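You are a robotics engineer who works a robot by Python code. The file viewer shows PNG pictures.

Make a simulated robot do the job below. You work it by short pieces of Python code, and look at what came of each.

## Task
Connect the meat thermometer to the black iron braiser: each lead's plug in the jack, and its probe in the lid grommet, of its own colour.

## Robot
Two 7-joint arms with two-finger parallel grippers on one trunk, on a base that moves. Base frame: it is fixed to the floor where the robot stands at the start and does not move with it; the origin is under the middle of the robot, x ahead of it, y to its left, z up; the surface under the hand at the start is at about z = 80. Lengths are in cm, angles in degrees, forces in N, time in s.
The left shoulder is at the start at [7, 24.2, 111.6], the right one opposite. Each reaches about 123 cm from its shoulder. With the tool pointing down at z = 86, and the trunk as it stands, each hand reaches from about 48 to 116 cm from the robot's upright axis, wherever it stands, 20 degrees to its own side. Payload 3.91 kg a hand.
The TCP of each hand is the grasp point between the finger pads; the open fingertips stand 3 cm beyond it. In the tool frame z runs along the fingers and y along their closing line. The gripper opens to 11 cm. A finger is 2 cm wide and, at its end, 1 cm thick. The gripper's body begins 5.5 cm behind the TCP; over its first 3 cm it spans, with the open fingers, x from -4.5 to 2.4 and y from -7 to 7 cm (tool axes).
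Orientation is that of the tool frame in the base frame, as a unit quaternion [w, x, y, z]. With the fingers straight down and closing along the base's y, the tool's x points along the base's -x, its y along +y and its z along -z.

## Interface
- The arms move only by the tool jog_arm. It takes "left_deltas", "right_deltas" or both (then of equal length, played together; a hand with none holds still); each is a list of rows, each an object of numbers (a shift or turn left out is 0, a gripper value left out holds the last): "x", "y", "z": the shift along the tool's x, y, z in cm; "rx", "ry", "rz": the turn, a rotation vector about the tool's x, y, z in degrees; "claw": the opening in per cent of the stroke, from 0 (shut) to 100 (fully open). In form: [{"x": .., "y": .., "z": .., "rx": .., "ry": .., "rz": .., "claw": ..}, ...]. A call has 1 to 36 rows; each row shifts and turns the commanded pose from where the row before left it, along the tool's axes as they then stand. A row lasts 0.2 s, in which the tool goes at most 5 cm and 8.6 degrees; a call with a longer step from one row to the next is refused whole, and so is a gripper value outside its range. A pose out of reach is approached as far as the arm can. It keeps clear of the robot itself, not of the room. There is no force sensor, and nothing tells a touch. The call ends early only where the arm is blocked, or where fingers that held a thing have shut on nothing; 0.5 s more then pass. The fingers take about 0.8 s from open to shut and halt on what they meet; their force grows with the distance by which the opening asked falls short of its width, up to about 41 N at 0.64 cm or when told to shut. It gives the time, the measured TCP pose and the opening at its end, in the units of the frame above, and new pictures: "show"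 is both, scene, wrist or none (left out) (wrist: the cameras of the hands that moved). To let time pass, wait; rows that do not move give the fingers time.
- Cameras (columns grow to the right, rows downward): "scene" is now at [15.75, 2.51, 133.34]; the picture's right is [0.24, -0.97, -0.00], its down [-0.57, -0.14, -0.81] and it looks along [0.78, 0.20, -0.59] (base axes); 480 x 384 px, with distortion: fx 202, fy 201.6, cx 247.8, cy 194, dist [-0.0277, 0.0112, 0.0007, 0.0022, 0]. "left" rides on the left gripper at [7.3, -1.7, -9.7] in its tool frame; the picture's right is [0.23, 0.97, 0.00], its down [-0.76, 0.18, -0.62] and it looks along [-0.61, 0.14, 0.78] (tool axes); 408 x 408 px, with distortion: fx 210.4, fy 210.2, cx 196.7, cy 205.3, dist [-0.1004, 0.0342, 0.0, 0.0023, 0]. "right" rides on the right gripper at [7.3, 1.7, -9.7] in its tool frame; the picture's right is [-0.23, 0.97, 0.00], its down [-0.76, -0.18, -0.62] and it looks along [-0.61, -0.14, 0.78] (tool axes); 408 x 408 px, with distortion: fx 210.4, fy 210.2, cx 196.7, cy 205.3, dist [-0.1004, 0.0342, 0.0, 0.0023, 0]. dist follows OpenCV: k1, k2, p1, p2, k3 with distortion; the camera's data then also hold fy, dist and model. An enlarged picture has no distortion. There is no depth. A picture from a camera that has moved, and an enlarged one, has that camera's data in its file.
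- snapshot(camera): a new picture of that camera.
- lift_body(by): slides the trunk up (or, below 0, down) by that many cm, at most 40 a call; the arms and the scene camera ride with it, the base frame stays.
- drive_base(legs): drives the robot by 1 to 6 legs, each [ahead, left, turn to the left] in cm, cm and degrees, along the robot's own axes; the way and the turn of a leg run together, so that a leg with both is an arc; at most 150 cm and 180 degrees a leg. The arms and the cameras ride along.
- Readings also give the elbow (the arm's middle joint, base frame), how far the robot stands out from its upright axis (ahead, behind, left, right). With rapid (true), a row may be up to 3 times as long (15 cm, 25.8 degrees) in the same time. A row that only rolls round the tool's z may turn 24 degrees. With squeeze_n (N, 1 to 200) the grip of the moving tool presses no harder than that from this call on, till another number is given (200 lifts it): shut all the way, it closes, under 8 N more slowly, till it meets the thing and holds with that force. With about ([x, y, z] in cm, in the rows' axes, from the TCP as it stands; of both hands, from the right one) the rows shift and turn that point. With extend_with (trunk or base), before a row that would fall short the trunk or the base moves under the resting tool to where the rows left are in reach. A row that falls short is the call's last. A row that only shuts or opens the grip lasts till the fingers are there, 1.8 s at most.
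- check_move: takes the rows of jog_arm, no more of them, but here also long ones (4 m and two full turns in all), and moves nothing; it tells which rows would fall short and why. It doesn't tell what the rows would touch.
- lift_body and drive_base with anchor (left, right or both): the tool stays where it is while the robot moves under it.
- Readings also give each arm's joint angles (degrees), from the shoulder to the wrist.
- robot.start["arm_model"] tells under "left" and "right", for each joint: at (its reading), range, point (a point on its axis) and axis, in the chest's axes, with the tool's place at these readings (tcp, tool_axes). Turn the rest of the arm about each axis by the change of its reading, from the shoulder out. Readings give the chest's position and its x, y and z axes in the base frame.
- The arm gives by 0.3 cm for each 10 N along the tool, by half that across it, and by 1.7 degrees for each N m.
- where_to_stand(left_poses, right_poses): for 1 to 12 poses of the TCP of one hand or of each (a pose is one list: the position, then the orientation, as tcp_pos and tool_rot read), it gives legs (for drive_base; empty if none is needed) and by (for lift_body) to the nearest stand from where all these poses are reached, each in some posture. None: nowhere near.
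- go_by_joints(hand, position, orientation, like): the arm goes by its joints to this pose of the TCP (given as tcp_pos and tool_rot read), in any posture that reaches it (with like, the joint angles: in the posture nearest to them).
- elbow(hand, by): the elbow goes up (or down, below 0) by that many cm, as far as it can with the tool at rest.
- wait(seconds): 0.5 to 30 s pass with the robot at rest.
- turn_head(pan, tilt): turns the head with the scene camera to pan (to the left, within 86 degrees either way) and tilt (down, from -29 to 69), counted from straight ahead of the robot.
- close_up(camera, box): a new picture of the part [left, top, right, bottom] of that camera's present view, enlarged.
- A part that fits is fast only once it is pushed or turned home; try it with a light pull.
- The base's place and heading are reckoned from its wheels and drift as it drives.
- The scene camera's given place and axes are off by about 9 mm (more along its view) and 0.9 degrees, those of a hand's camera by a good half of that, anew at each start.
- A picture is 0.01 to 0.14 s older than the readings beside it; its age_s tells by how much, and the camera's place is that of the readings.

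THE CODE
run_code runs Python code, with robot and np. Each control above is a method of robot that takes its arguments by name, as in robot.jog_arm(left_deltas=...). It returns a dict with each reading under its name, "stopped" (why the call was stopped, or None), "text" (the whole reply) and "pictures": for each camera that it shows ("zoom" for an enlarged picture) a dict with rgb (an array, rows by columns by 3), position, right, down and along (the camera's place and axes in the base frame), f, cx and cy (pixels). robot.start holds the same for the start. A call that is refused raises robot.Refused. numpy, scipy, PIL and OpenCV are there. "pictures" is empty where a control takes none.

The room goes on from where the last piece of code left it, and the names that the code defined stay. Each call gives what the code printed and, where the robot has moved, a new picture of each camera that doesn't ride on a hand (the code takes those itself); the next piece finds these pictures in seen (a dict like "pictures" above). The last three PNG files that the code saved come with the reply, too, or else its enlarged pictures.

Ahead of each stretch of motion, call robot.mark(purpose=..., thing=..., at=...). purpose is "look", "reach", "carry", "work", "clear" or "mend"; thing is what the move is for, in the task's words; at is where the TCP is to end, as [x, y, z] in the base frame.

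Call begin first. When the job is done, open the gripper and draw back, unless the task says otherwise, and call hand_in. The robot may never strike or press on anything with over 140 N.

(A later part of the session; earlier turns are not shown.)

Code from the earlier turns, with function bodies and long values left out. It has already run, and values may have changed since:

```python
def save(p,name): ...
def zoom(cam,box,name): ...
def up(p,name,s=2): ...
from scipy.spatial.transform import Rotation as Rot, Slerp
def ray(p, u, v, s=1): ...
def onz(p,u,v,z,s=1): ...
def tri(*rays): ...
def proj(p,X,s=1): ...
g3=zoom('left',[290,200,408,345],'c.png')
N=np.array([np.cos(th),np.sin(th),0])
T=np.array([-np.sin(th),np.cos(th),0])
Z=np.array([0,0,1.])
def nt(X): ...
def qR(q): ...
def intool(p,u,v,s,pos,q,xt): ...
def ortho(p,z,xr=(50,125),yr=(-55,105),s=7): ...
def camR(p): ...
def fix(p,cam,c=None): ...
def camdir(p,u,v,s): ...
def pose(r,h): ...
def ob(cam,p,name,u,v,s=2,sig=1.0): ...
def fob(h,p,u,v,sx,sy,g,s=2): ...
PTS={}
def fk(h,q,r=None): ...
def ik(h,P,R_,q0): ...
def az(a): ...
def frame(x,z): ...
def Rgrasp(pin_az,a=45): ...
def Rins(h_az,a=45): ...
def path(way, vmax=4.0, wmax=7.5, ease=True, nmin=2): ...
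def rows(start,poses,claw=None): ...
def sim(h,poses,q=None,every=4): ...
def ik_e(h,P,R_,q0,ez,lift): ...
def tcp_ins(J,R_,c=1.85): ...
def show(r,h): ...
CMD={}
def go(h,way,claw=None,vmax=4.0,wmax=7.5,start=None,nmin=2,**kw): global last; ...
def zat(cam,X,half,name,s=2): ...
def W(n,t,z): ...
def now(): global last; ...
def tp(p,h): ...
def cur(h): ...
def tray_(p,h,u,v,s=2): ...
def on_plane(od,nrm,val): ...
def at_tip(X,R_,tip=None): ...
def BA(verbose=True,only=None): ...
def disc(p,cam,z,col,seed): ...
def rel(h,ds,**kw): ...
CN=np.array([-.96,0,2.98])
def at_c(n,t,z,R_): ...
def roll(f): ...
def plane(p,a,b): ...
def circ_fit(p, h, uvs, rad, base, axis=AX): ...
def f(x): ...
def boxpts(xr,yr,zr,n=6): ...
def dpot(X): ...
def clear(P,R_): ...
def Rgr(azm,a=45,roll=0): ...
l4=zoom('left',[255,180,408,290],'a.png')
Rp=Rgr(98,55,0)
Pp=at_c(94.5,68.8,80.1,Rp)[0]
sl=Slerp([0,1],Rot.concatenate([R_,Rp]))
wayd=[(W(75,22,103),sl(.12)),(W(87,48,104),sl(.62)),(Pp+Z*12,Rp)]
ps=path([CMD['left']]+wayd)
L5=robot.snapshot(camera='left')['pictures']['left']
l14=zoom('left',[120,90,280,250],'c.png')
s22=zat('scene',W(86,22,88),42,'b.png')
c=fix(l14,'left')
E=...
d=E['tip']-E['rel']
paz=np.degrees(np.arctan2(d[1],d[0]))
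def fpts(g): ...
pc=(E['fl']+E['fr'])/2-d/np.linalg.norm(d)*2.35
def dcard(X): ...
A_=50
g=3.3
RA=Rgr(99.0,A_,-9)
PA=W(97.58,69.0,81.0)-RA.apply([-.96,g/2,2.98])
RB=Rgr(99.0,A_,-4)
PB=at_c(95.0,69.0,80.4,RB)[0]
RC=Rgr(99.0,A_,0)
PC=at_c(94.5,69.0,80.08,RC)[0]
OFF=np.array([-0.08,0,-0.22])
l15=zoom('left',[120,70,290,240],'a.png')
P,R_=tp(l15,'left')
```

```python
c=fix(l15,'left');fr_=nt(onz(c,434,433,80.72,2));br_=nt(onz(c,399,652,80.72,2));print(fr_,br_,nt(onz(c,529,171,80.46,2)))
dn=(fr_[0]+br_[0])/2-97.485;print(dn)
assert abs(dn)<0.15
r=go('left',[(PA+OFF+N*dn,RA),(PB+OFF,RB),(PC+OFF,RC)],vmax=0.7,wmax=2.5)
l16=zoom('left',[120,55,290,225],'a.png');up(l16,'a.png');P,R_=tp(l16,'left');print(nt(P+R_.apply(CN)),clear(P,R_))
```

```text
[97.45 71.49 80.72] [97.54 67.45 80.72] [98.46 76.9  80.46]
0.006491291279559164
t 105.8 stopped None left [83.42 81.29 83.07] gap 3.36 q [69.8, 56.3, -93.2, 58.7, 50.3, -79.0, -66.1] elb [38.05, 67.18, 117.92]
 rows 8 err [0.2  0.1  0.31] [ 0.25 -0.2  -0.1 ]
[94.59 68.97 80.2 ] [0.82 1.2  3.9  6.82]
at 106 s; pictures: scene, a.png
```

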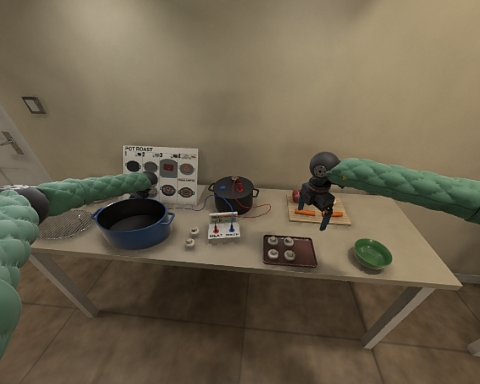

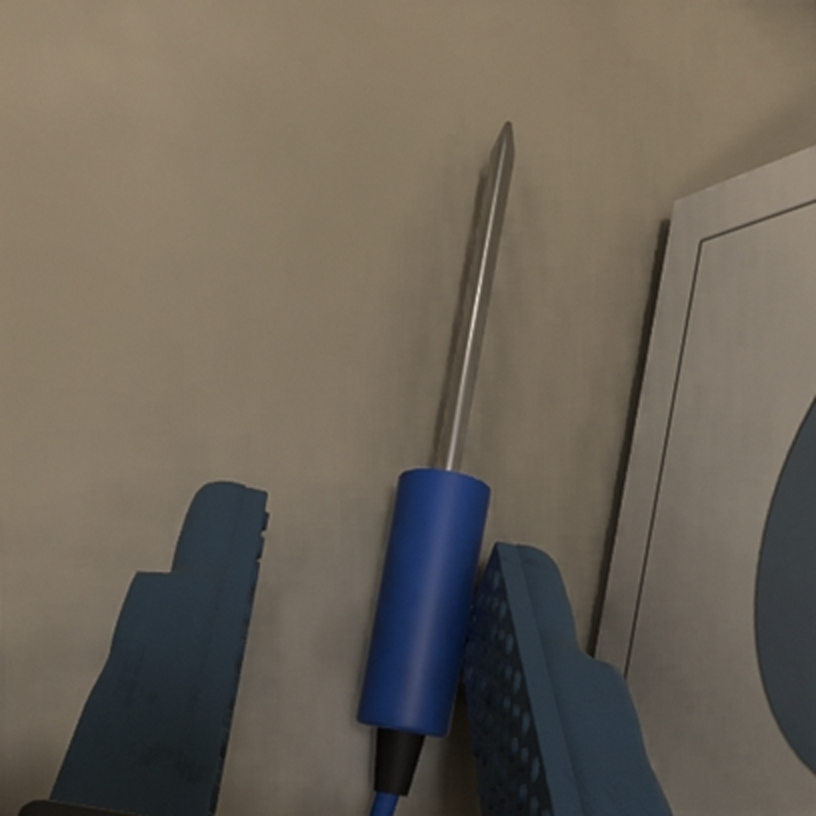

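```python
print('card',nt(onz(fix(l16,'left'),675,201,80.46,2)))
r=rel('left',[(0,0,-0.08)],nmin=4,claw=[24,18,12,0])
l17=zoom('left',[120,55,290,225],'a.png');up(l17,'a.png');P,R_=tp(l17,'left');print(nt(P+R_.apply(CN)),clear(P,R_))
```

```text
card [98.62 77.07 80.46]
t 107.9 stopped None left [83.25 81.34 82.86] gap 1.34 q [69.7, 56.1, -93.1, 58.4, 50.4, -79.1, -66.2] elb [38.06, 67.07, 118.24]
 rows 4 err [0.03 0.15 0.18] [ 0.32 -0.06 -0.23]
[94.62 68.86 80.03] [0.87 1.07 3.81 6.68]
at 108 s; pictures: scene, a.png
```

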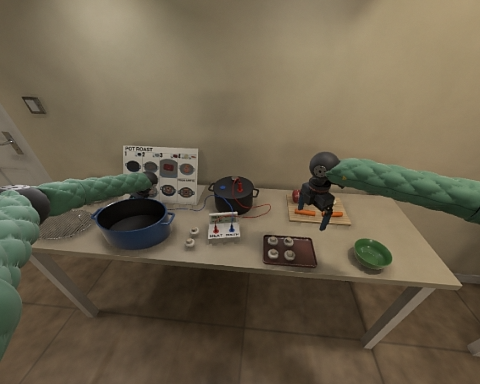

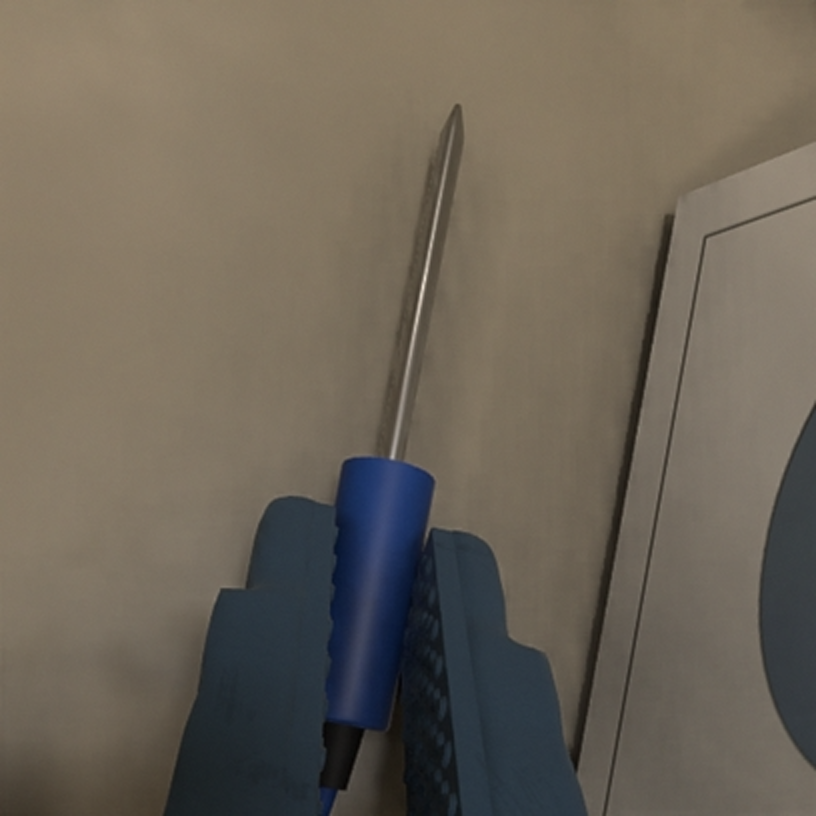

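```python
sa,ca=np.sin(np.radians(A_)),np.cos(np.radians(A_));AX=np.array([sa,0,ca]);UP=np.array([ca,0,-sa]);hp=CN@UP+0.66
TIP=on_plane(tray_(l17,'left',458,104),UP,hp);RL=on_plane(tray_(l17,'left',331,787),UP,hp);print(TIP,RL,np.linalg.norm(TIP-RL),TIP@AX)
HC=TIP-AX*8
Ri4=Rins(-58,A_);P0=CMD['left'][0];sl=Slerp([0,1],Rot.concatenate([RC,Ri4]))
waye=[(P0+Z*9+N*.7,RC),at_tip(W(96,64,102),sl(.2),HC),at_tip(W(99,48,110),sl(.65),HC),at_tip(W(100.5,30,108),sl(1),HC),at_tip(PTS['bg']+Z*3.5+T*1.5,Ri4),at_tip(PTS['bg']+Z*1.0,Ri4)]
ps=path([CMD['left']]+waye);sim('left',ps);print(np.min([clear(*p) for p in ps],0))
print(robot.check_move(left_deltas=rows(CMD['left'],waye+[at_tip(PTS['bg']-Z*6.6,Ri4)]))['text'])
robot.mark(purpose='carry',thing='blue probe',at=[float(x) for x in waye[-1][0]])
r=go('left',waye[:4],vmax=3.0)
s23=zat('scene',W(90,30,92),48,'b.png')
L6=robot.snapshot(camera='left')['pictures']['left'];up(L6,'a.png')
```

```text
[5.88 0.07 7.86] [-2.58  0.01  0.76] 11.043778830665973 9.552321277273961
0 [83.33 81.23 84.25] [ 70.  55. -93.  57.  51. -79. -67.] err 0.00 elb [ 39.  67. 118.] wr [85. 69. 99.]
4 [84.54 79.76 98.92] [ 78.  60. -88.  64.  58. -88. -71.] err 0.00 elb [ 37.  70. 124.] wr [ 86.  70. 115.]
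8 [ 87.05  72.08 109.25] [ 81.  61. -77.  67.  78. -91. -68.] err 0.00 elb [ 36.  70. 126.] wr [ 86.  70. 128.]
12 [ 90.69  60.87 112.37] [ 77.  60. -68.  69.  98. -81. -58.] err 0.00 elb [ 37.  70. 124.] wr [ 86.  67. 130.]
16 [ 93.64  45.91 109.38] [ 66.  57. -61.  77. 112. -60. -51.] err 0.00 elb [ 37.  68. 118.] wr [ 86.  58. 122.]
20 [ 93.82  36.43 103.28] [ 63.  53. -64.  81. 107. -52. -45.] err 0.00 elb [ 39.  66. 115.] wr [ 86.  49. 115.]
[0.86 1.76 4.82 7.33]
every row is in reach
t 112.8 stopped None left [ 93.75  46.6  109.76] gap 1.34 q [66.4, 58.9, -61.1, 78.7, 112.8, -59.4, -50.9] elb [35.81, 68.9, 119.01]
 rows 22 err [0.11 0.05 0.21] [ 0.11 -0.14 -0.13]
b.png pred [485.14 390.94] f 797.4
at 113 s; pictures: scene, b.png, a.png
```

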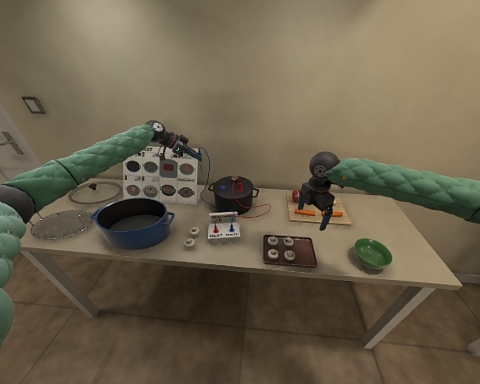

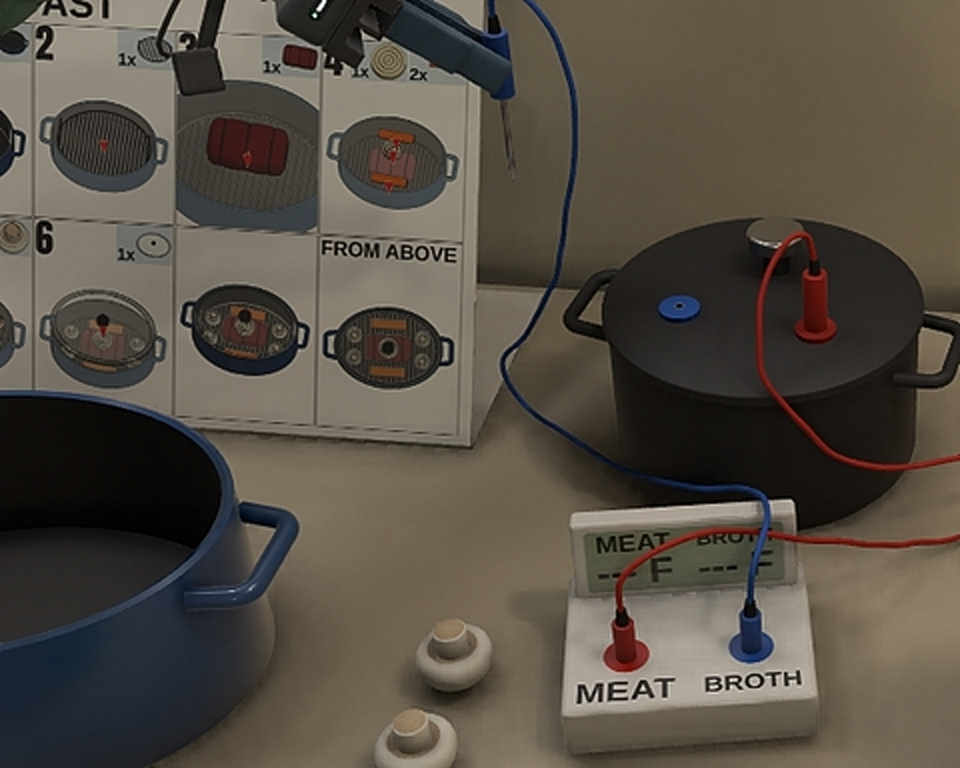

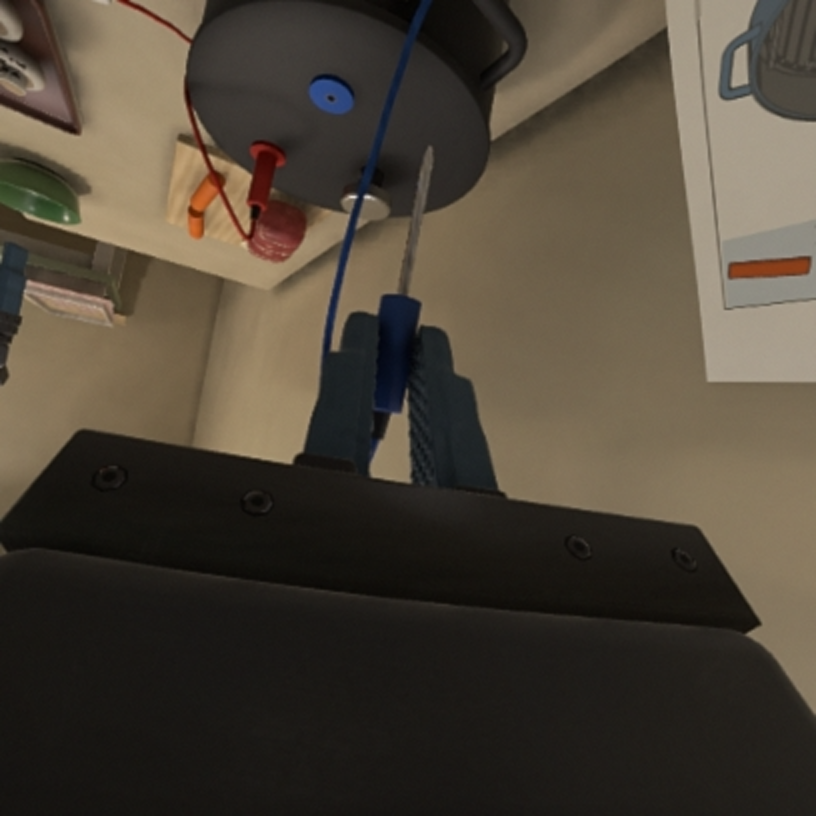

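```python
r=go('left',[at_tip(PTS['bg']+Z*4+T*2.5+N*1.2,Ri4),waye[-1]],vmax=2.2)
l18=zoom('left',[175,25,255,105],'a.png');up(l18,'a.png');print(proj(fix(l18,'left'),PTS['bg'],2))
s24=zat('scene',W(90,30,90),48,'b.png')
s25=zat('scene',PTS['bg']+Z*5,14,'c.png')
```

```text
t 115.4 stopped None left [ 93.79  36.49 103.45] gap 1.34 q [64.5, 55.0, -65.6, 83.5, 107.4, -50.7, -44.5] elb [38.23, 66.54, 116.73]
 rows 8 err [-0.03  0.06  0.17] [ 0.24 -0.04  0.03]
[[424.72 374.22]]
b.png pred [488.83 385.25] f 798.0
c.png pred [491.   398.61] f 2755.8
at 115 s; pictures: scene, a.png, b.png, c.png
```

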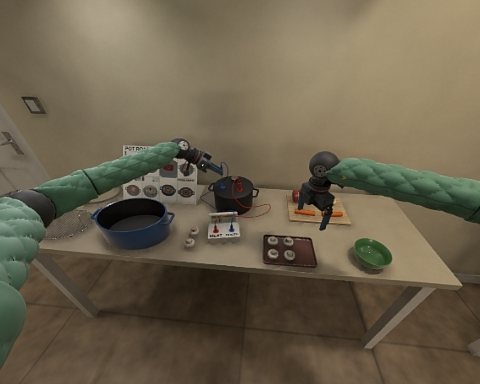

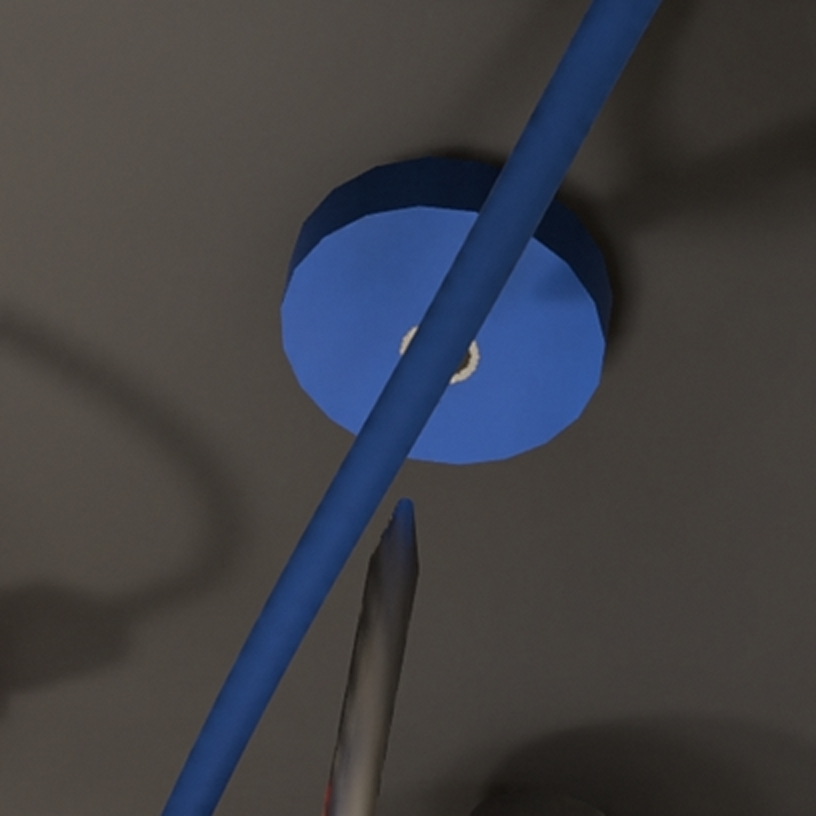

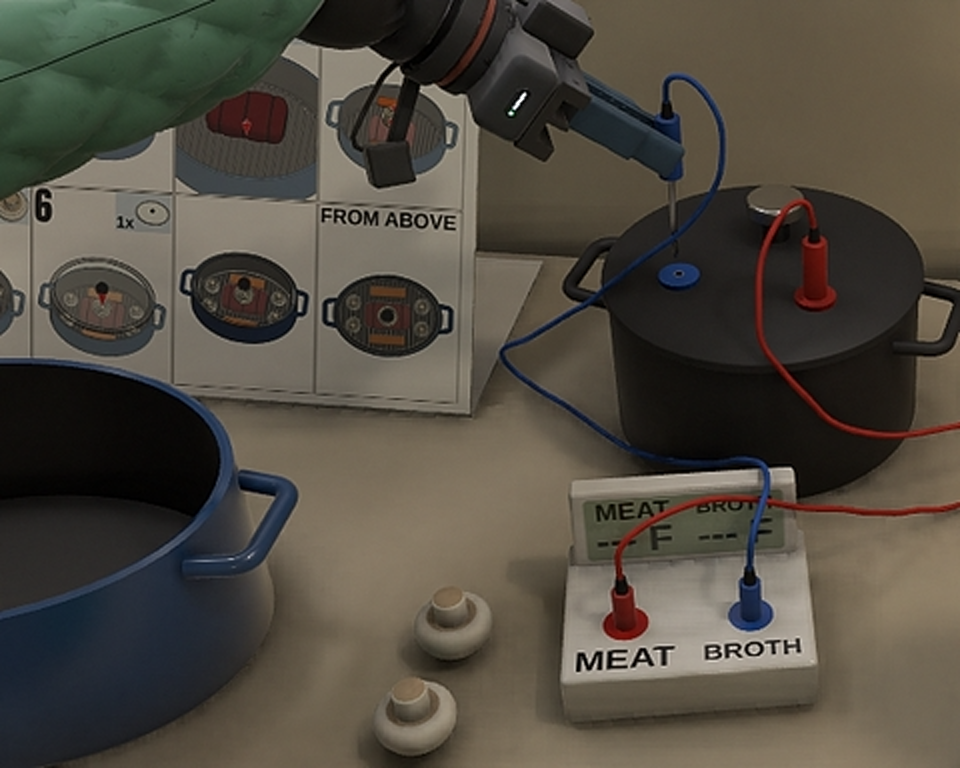

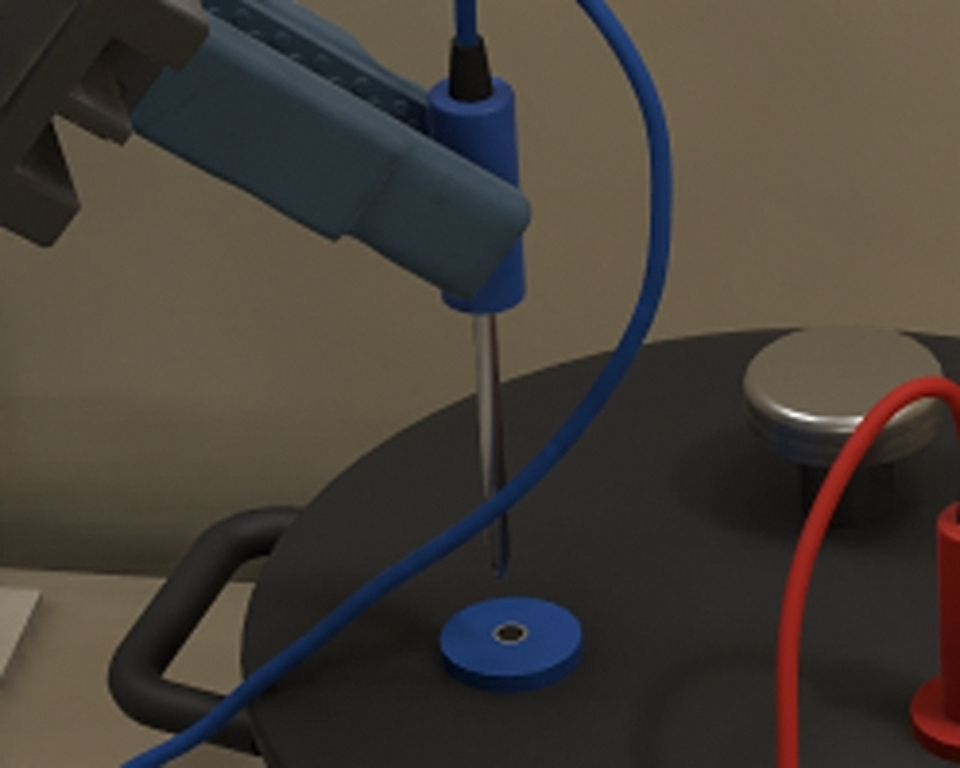

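```python
c=fix(l18,'left');q=fix(s25,'scene')
J,e=tri(ray(c,440,353,2),ray(q,510,633.5,2));t,e2=tri(ray(c,404,499,2),ray(q,501,578,2));print(J,e,t,e2,J-t)
n,v=plane(q,(500,560),(471,95));tipw=on_plane(ray(c,404,499,2),n,v)
n2,v2=plane(q,(510,633.5),(477,95));Jw=on_plane(ray(c,440,353,2),n2,v2);d=Jw-tipw;print('d',d)
nc,vc=plane(c,(404,499),(349,815));ax=np.cross(n,nc);ax*=np.sign(-ax[2])/np.linalg.norm(ax);print('axis',ax.round(3).tolist())
P,R_=tp(l18,'left');print('model tip',P+R_.apply(TIP),R_.apply(AX).round(3).tolist(),P)
assert np.linalg.norm(d[:2])<0.5 and abs(ax[2])>0.999
P,R_=CMD['left'];t0=P+R_.apply(TIP);R_n=Rot.from_rotvec(np.cross(ax,-Z)*0.7)*R_
robot.mark(purpose='work',thing='blue probe',at=[float(x) for x in P+d-Z*6])
r=go('left',[at_tip(t0+[d[0],d[1],-.6],R_n),at_tip(t0+[d[0],d[1],d[2]-1.2],R_n)],vmax=0.6)
l19=zoom('left',[165,45,255,135],'a.png');up(l19,'a.png');print(tp(l19,'left')[0])
s26=zat('scene',PTS['bg']+Z*5,14,'c.png')
```

```text
[95.17 34.59 92.54] [0.03, 0.03] [95.03 34.64 93.84] [0.03, 0.03] [ 0.13 -0.04 -1.31]
d [ 0.13 -0.04 -1.31]
axis [-0.011, 0.007, -1.0]
model tip [95.1  34.63 93.81] [0.001, 0.002, -1.0] [ 93.85  36.47 103.37]
t 117.2 stopped None left [ 93.78  36.53 100.93] gap 1.34 q [62.3, 54.5, -65.0, 82.8, 107.5, -49.1, -46.5] elb [38.03, 66.43, 115.07]
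 rows 7 err [-0.1   0.09  0.18] [ 0.2  -0.31 -0.07]
[ 93.85  36.35 100.85]
c.png pred [491.52 398.56] f 2755.8
at 117 s; pictures: scene, a.png, c.png
```

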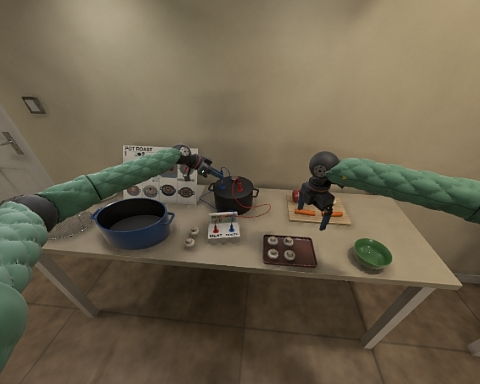

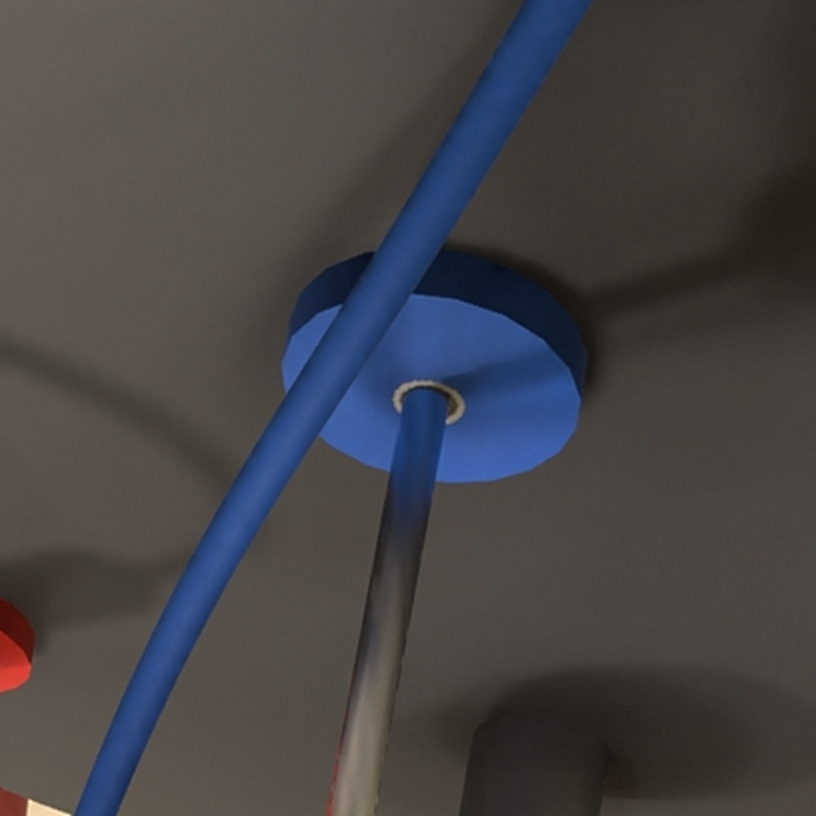

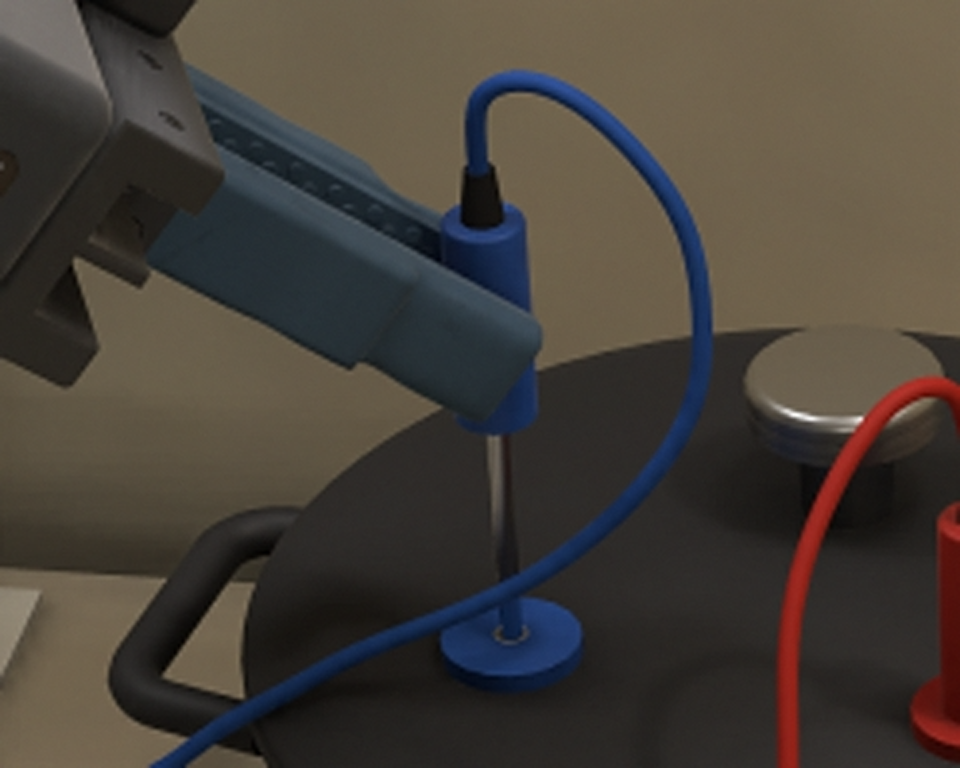

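```python
r=rel('left',[(0,0,-5.45)],vmax=1.0)
l20=zoom('left',[160,100,240,180],'a.png');up(l20,'a.png');print(tp(l20,'left')[0])
s27=zat('scene',PTS['bg']+Z*3,14,'c.png')
s28=zat('scene',W(90,30,90),48,'b.png')
```

```text
t 119.0 stopped None left [93.98 36.58 96.04] gap 1.34 q [59.4, 53.1, -65.1, 80.1, 109.0, -47.1, -50.7] elb [37.97, 65.38, 113.37]
 rows 8 err [0.1  0.14 0.74] [-0.42 -0.26  0.02]
[94.   36.41 96.  ]
c.png pred [499.68 410.58] f 2755.8
b.png pred [489.68 385.19] f 798.0
at 119 s; pictures: scene, a.png, c.png, b.png
```

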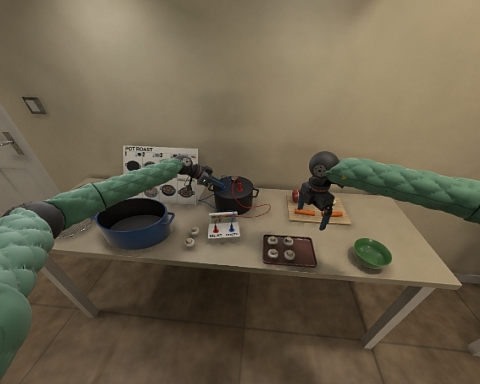

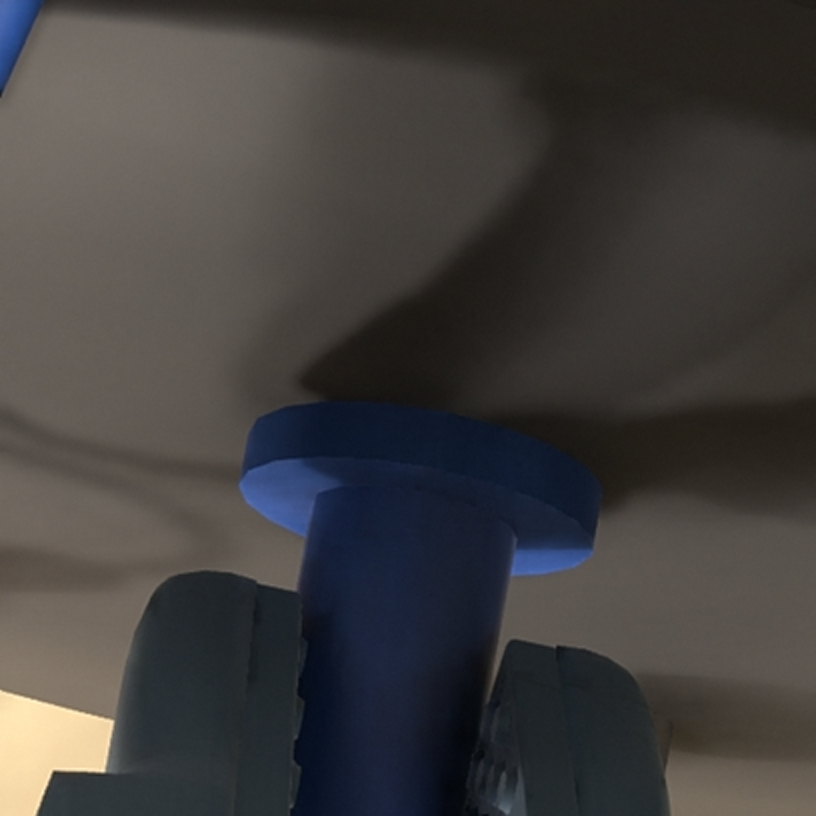

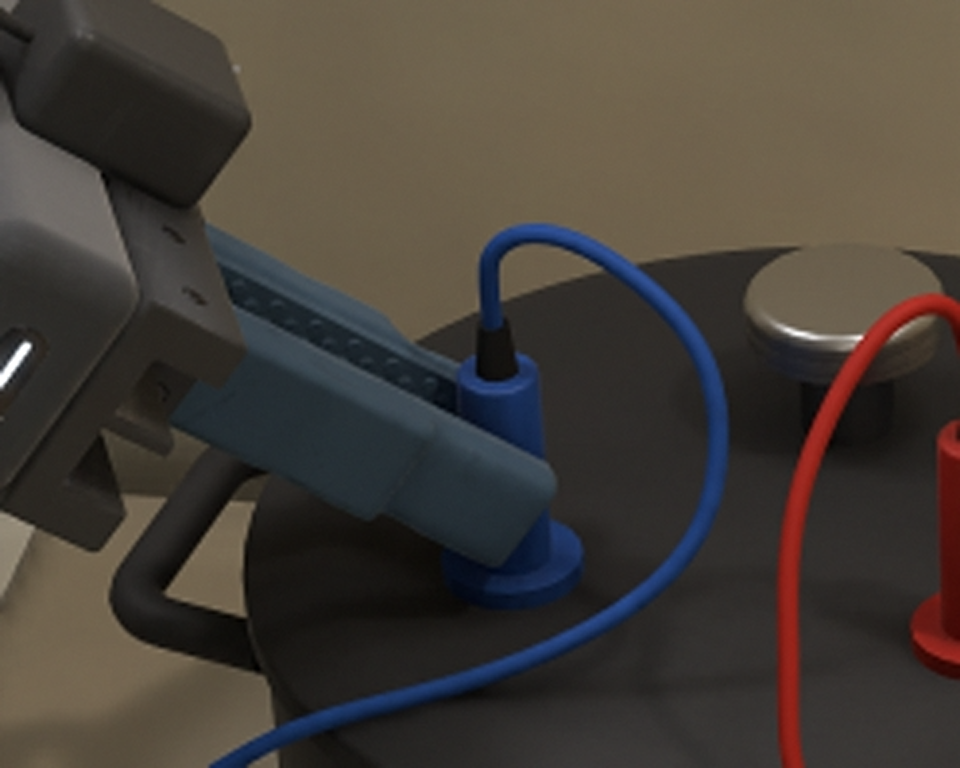

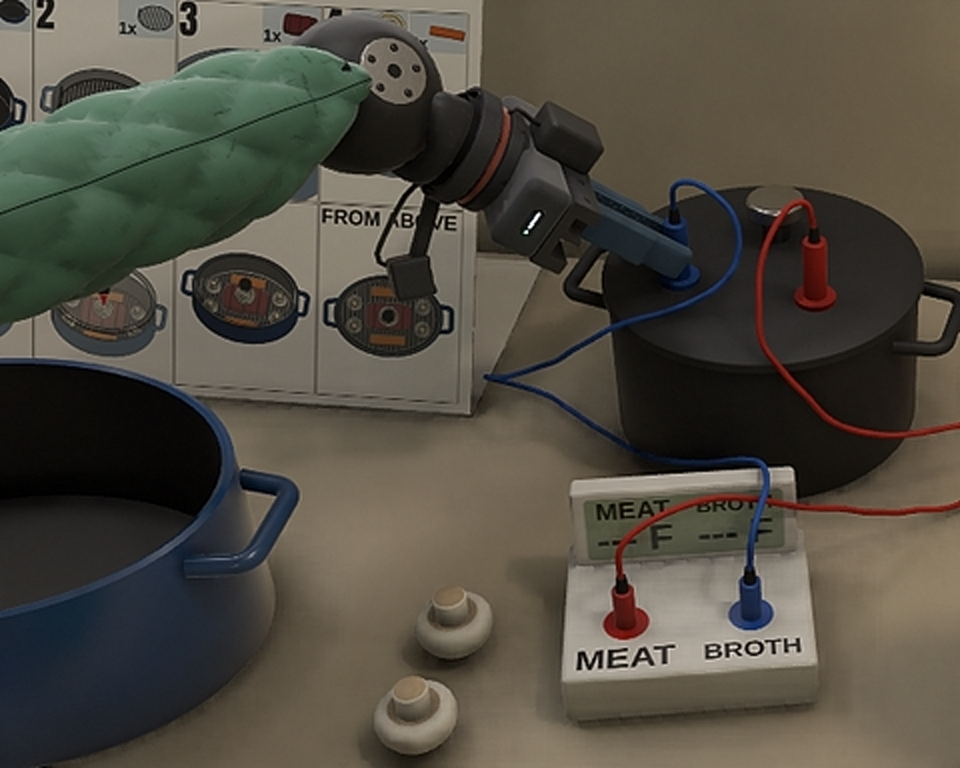

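```python
r=rel('left',[(0,0,0.55)],vmax=0.3,claw=0,squeeze_n=1.0)
r=rel('left',[(0,0,0.6)],vmax=0.3)
l21=zoom('left',[160,100,240,180],'a.png');up(l21,'a.png');print(tp(l21,'left')[0])
```

```text
t 120.1 stopped None left [93.92 36.45 95.96] gap 1.43 q [59.6, 53.2, -65.3, 80.4, 108.4, -47.3, -50.1] elb [37.78, 65.48, 113.15]
 rows 4 err [0.04 0.01 0.11] [ 0.12  0.09 -0.36]
t 121.0 stopped None left [93.9  36.52 96.5 ] gap 1.44 q [59.7, 53.4, -65.1, 80.7, 108.3, -47.4, -49.9] elb [37.93, 65.53, 113.53]
 rows 4 err [0.02 0.08 0.05] [ 0.09 -0.19 -0.32]
[93.91 36.3  96.42]
at 121 s; pictures: scene, a.png
```

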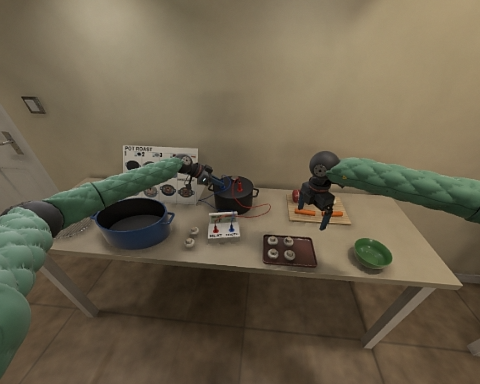

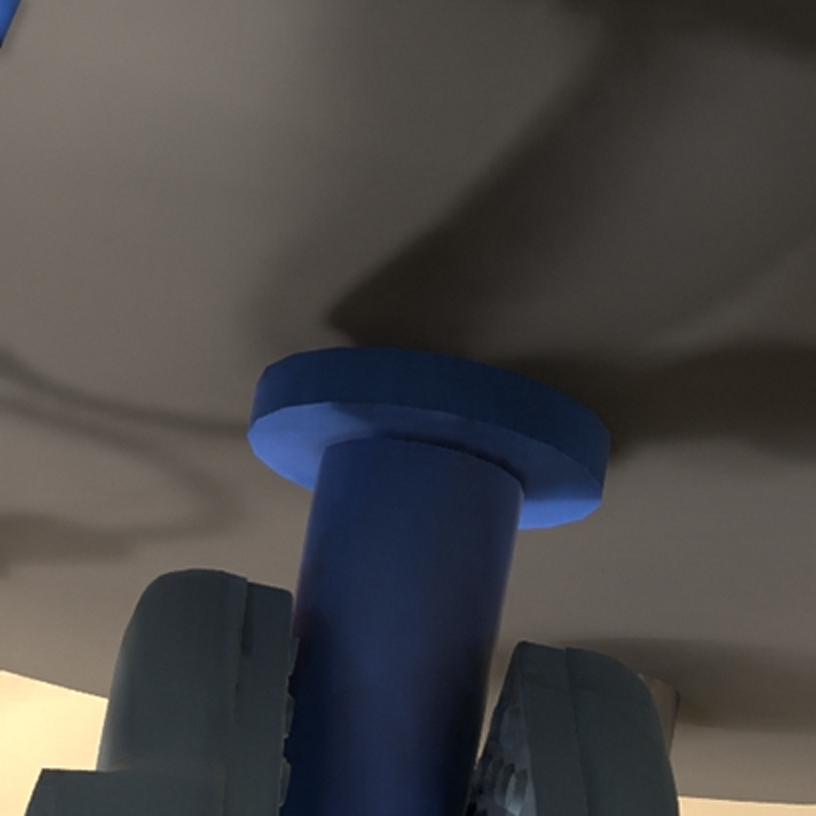

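```python
P,R_=CMD['left'];Pe=P-az(-58)*11+Z*14-N*5
robot.mark(purpose='clear',thing='blue probe',at=[float(x) for x in Pe])
last=robot.jog_arm(left_deltas=[{'claw':28}],squeeze_n=200)
wayf=[(P-az(-58)*3+Z*2,R_),(P-az(-58)*7+Z*7-N*1,R_),(Pe,R_)]
n_=len(path([CMD['left']]+wayf,3.0))
r=go('left',wayf,vmax=3.0,claw=list(np.interp(np.arange(n_),[2,n_-1],[28,100])))
s29=zat('scene',W(88,16,88),34,'a.png')
l22=zat('left',PTS['bg']*.5+PTS['rg']*.5+Z*2,45,'b.png')
S9=robot.snapshot(camera='scene')['pictures']['scene']
s30=zoom('scene',[0,100,440,330],'c.png');up(s30,'c.png',2.6)
```

```text
t 123.9 stopped None left [ 83.1   45.02 110.5 ] gap 11.01 q [62.2, 69.8, -61.2, 96.3, 113.7, -52.7, -45.2] elb [26.91, 73.9, 120.96]
 rows 9 err [-0.01  0.    0.05] [-0.05 -0.23 -0.34]
a.png pred [489.81 394.11] f 1133.1
b.png pred [415.02 427.68] f 883.0
at 124 s; pictures: scene, a.png, b.png, c.png
```

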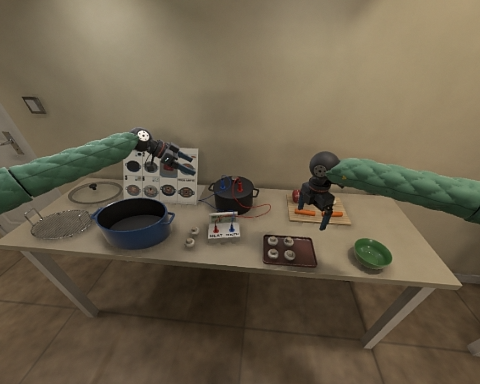

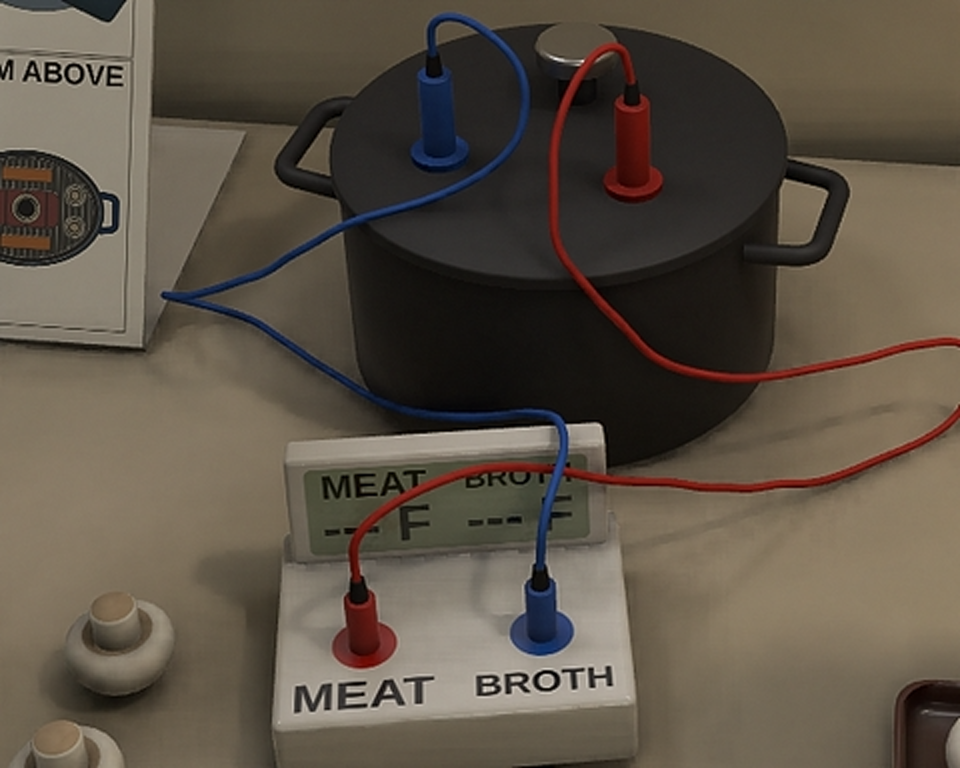

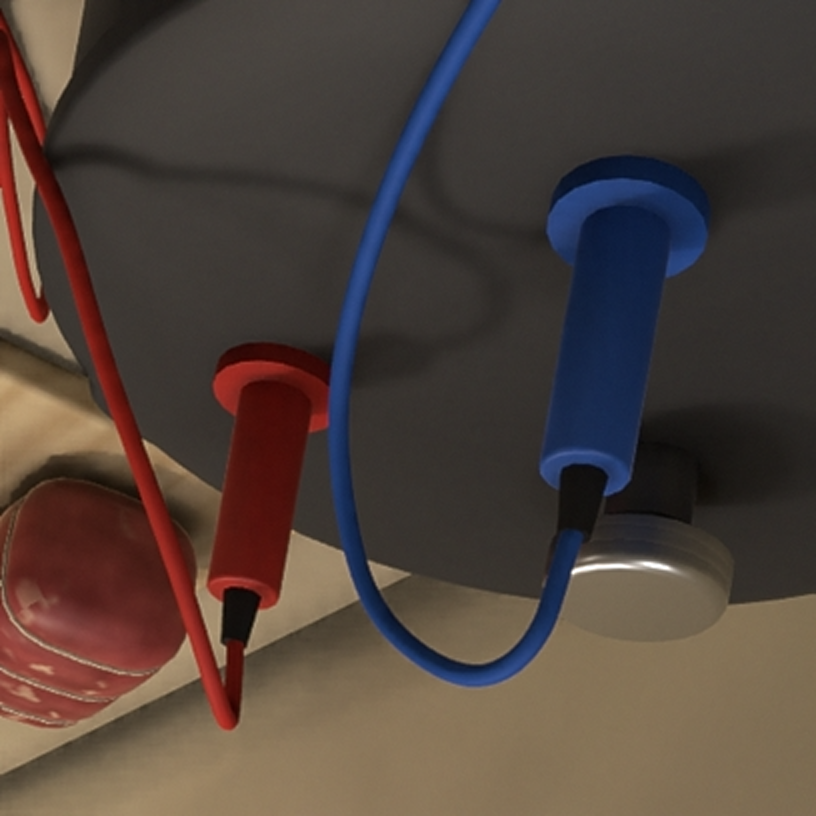

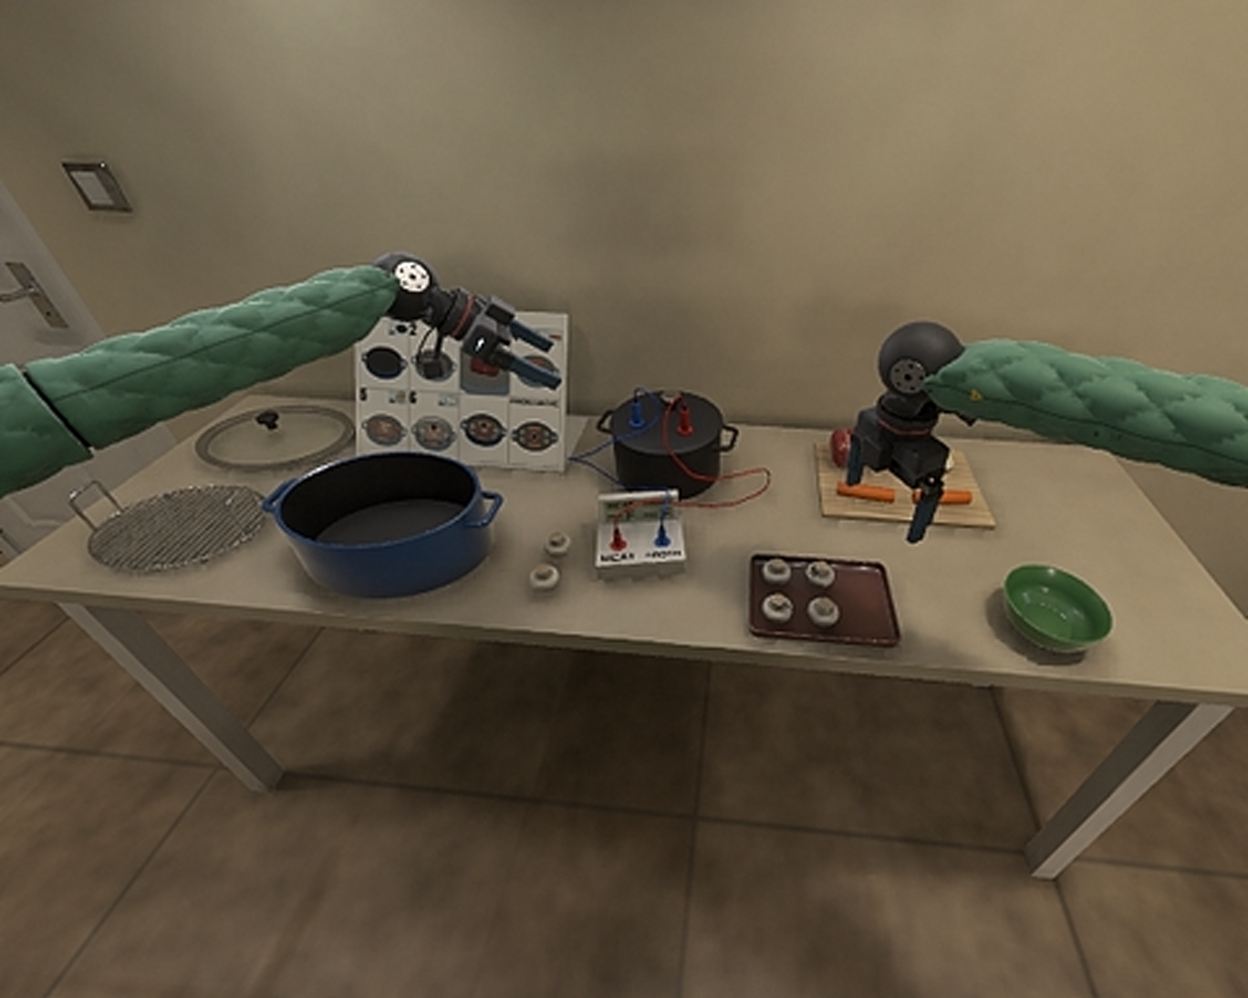

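Request:
hand_in()

```text
Handed in.
```

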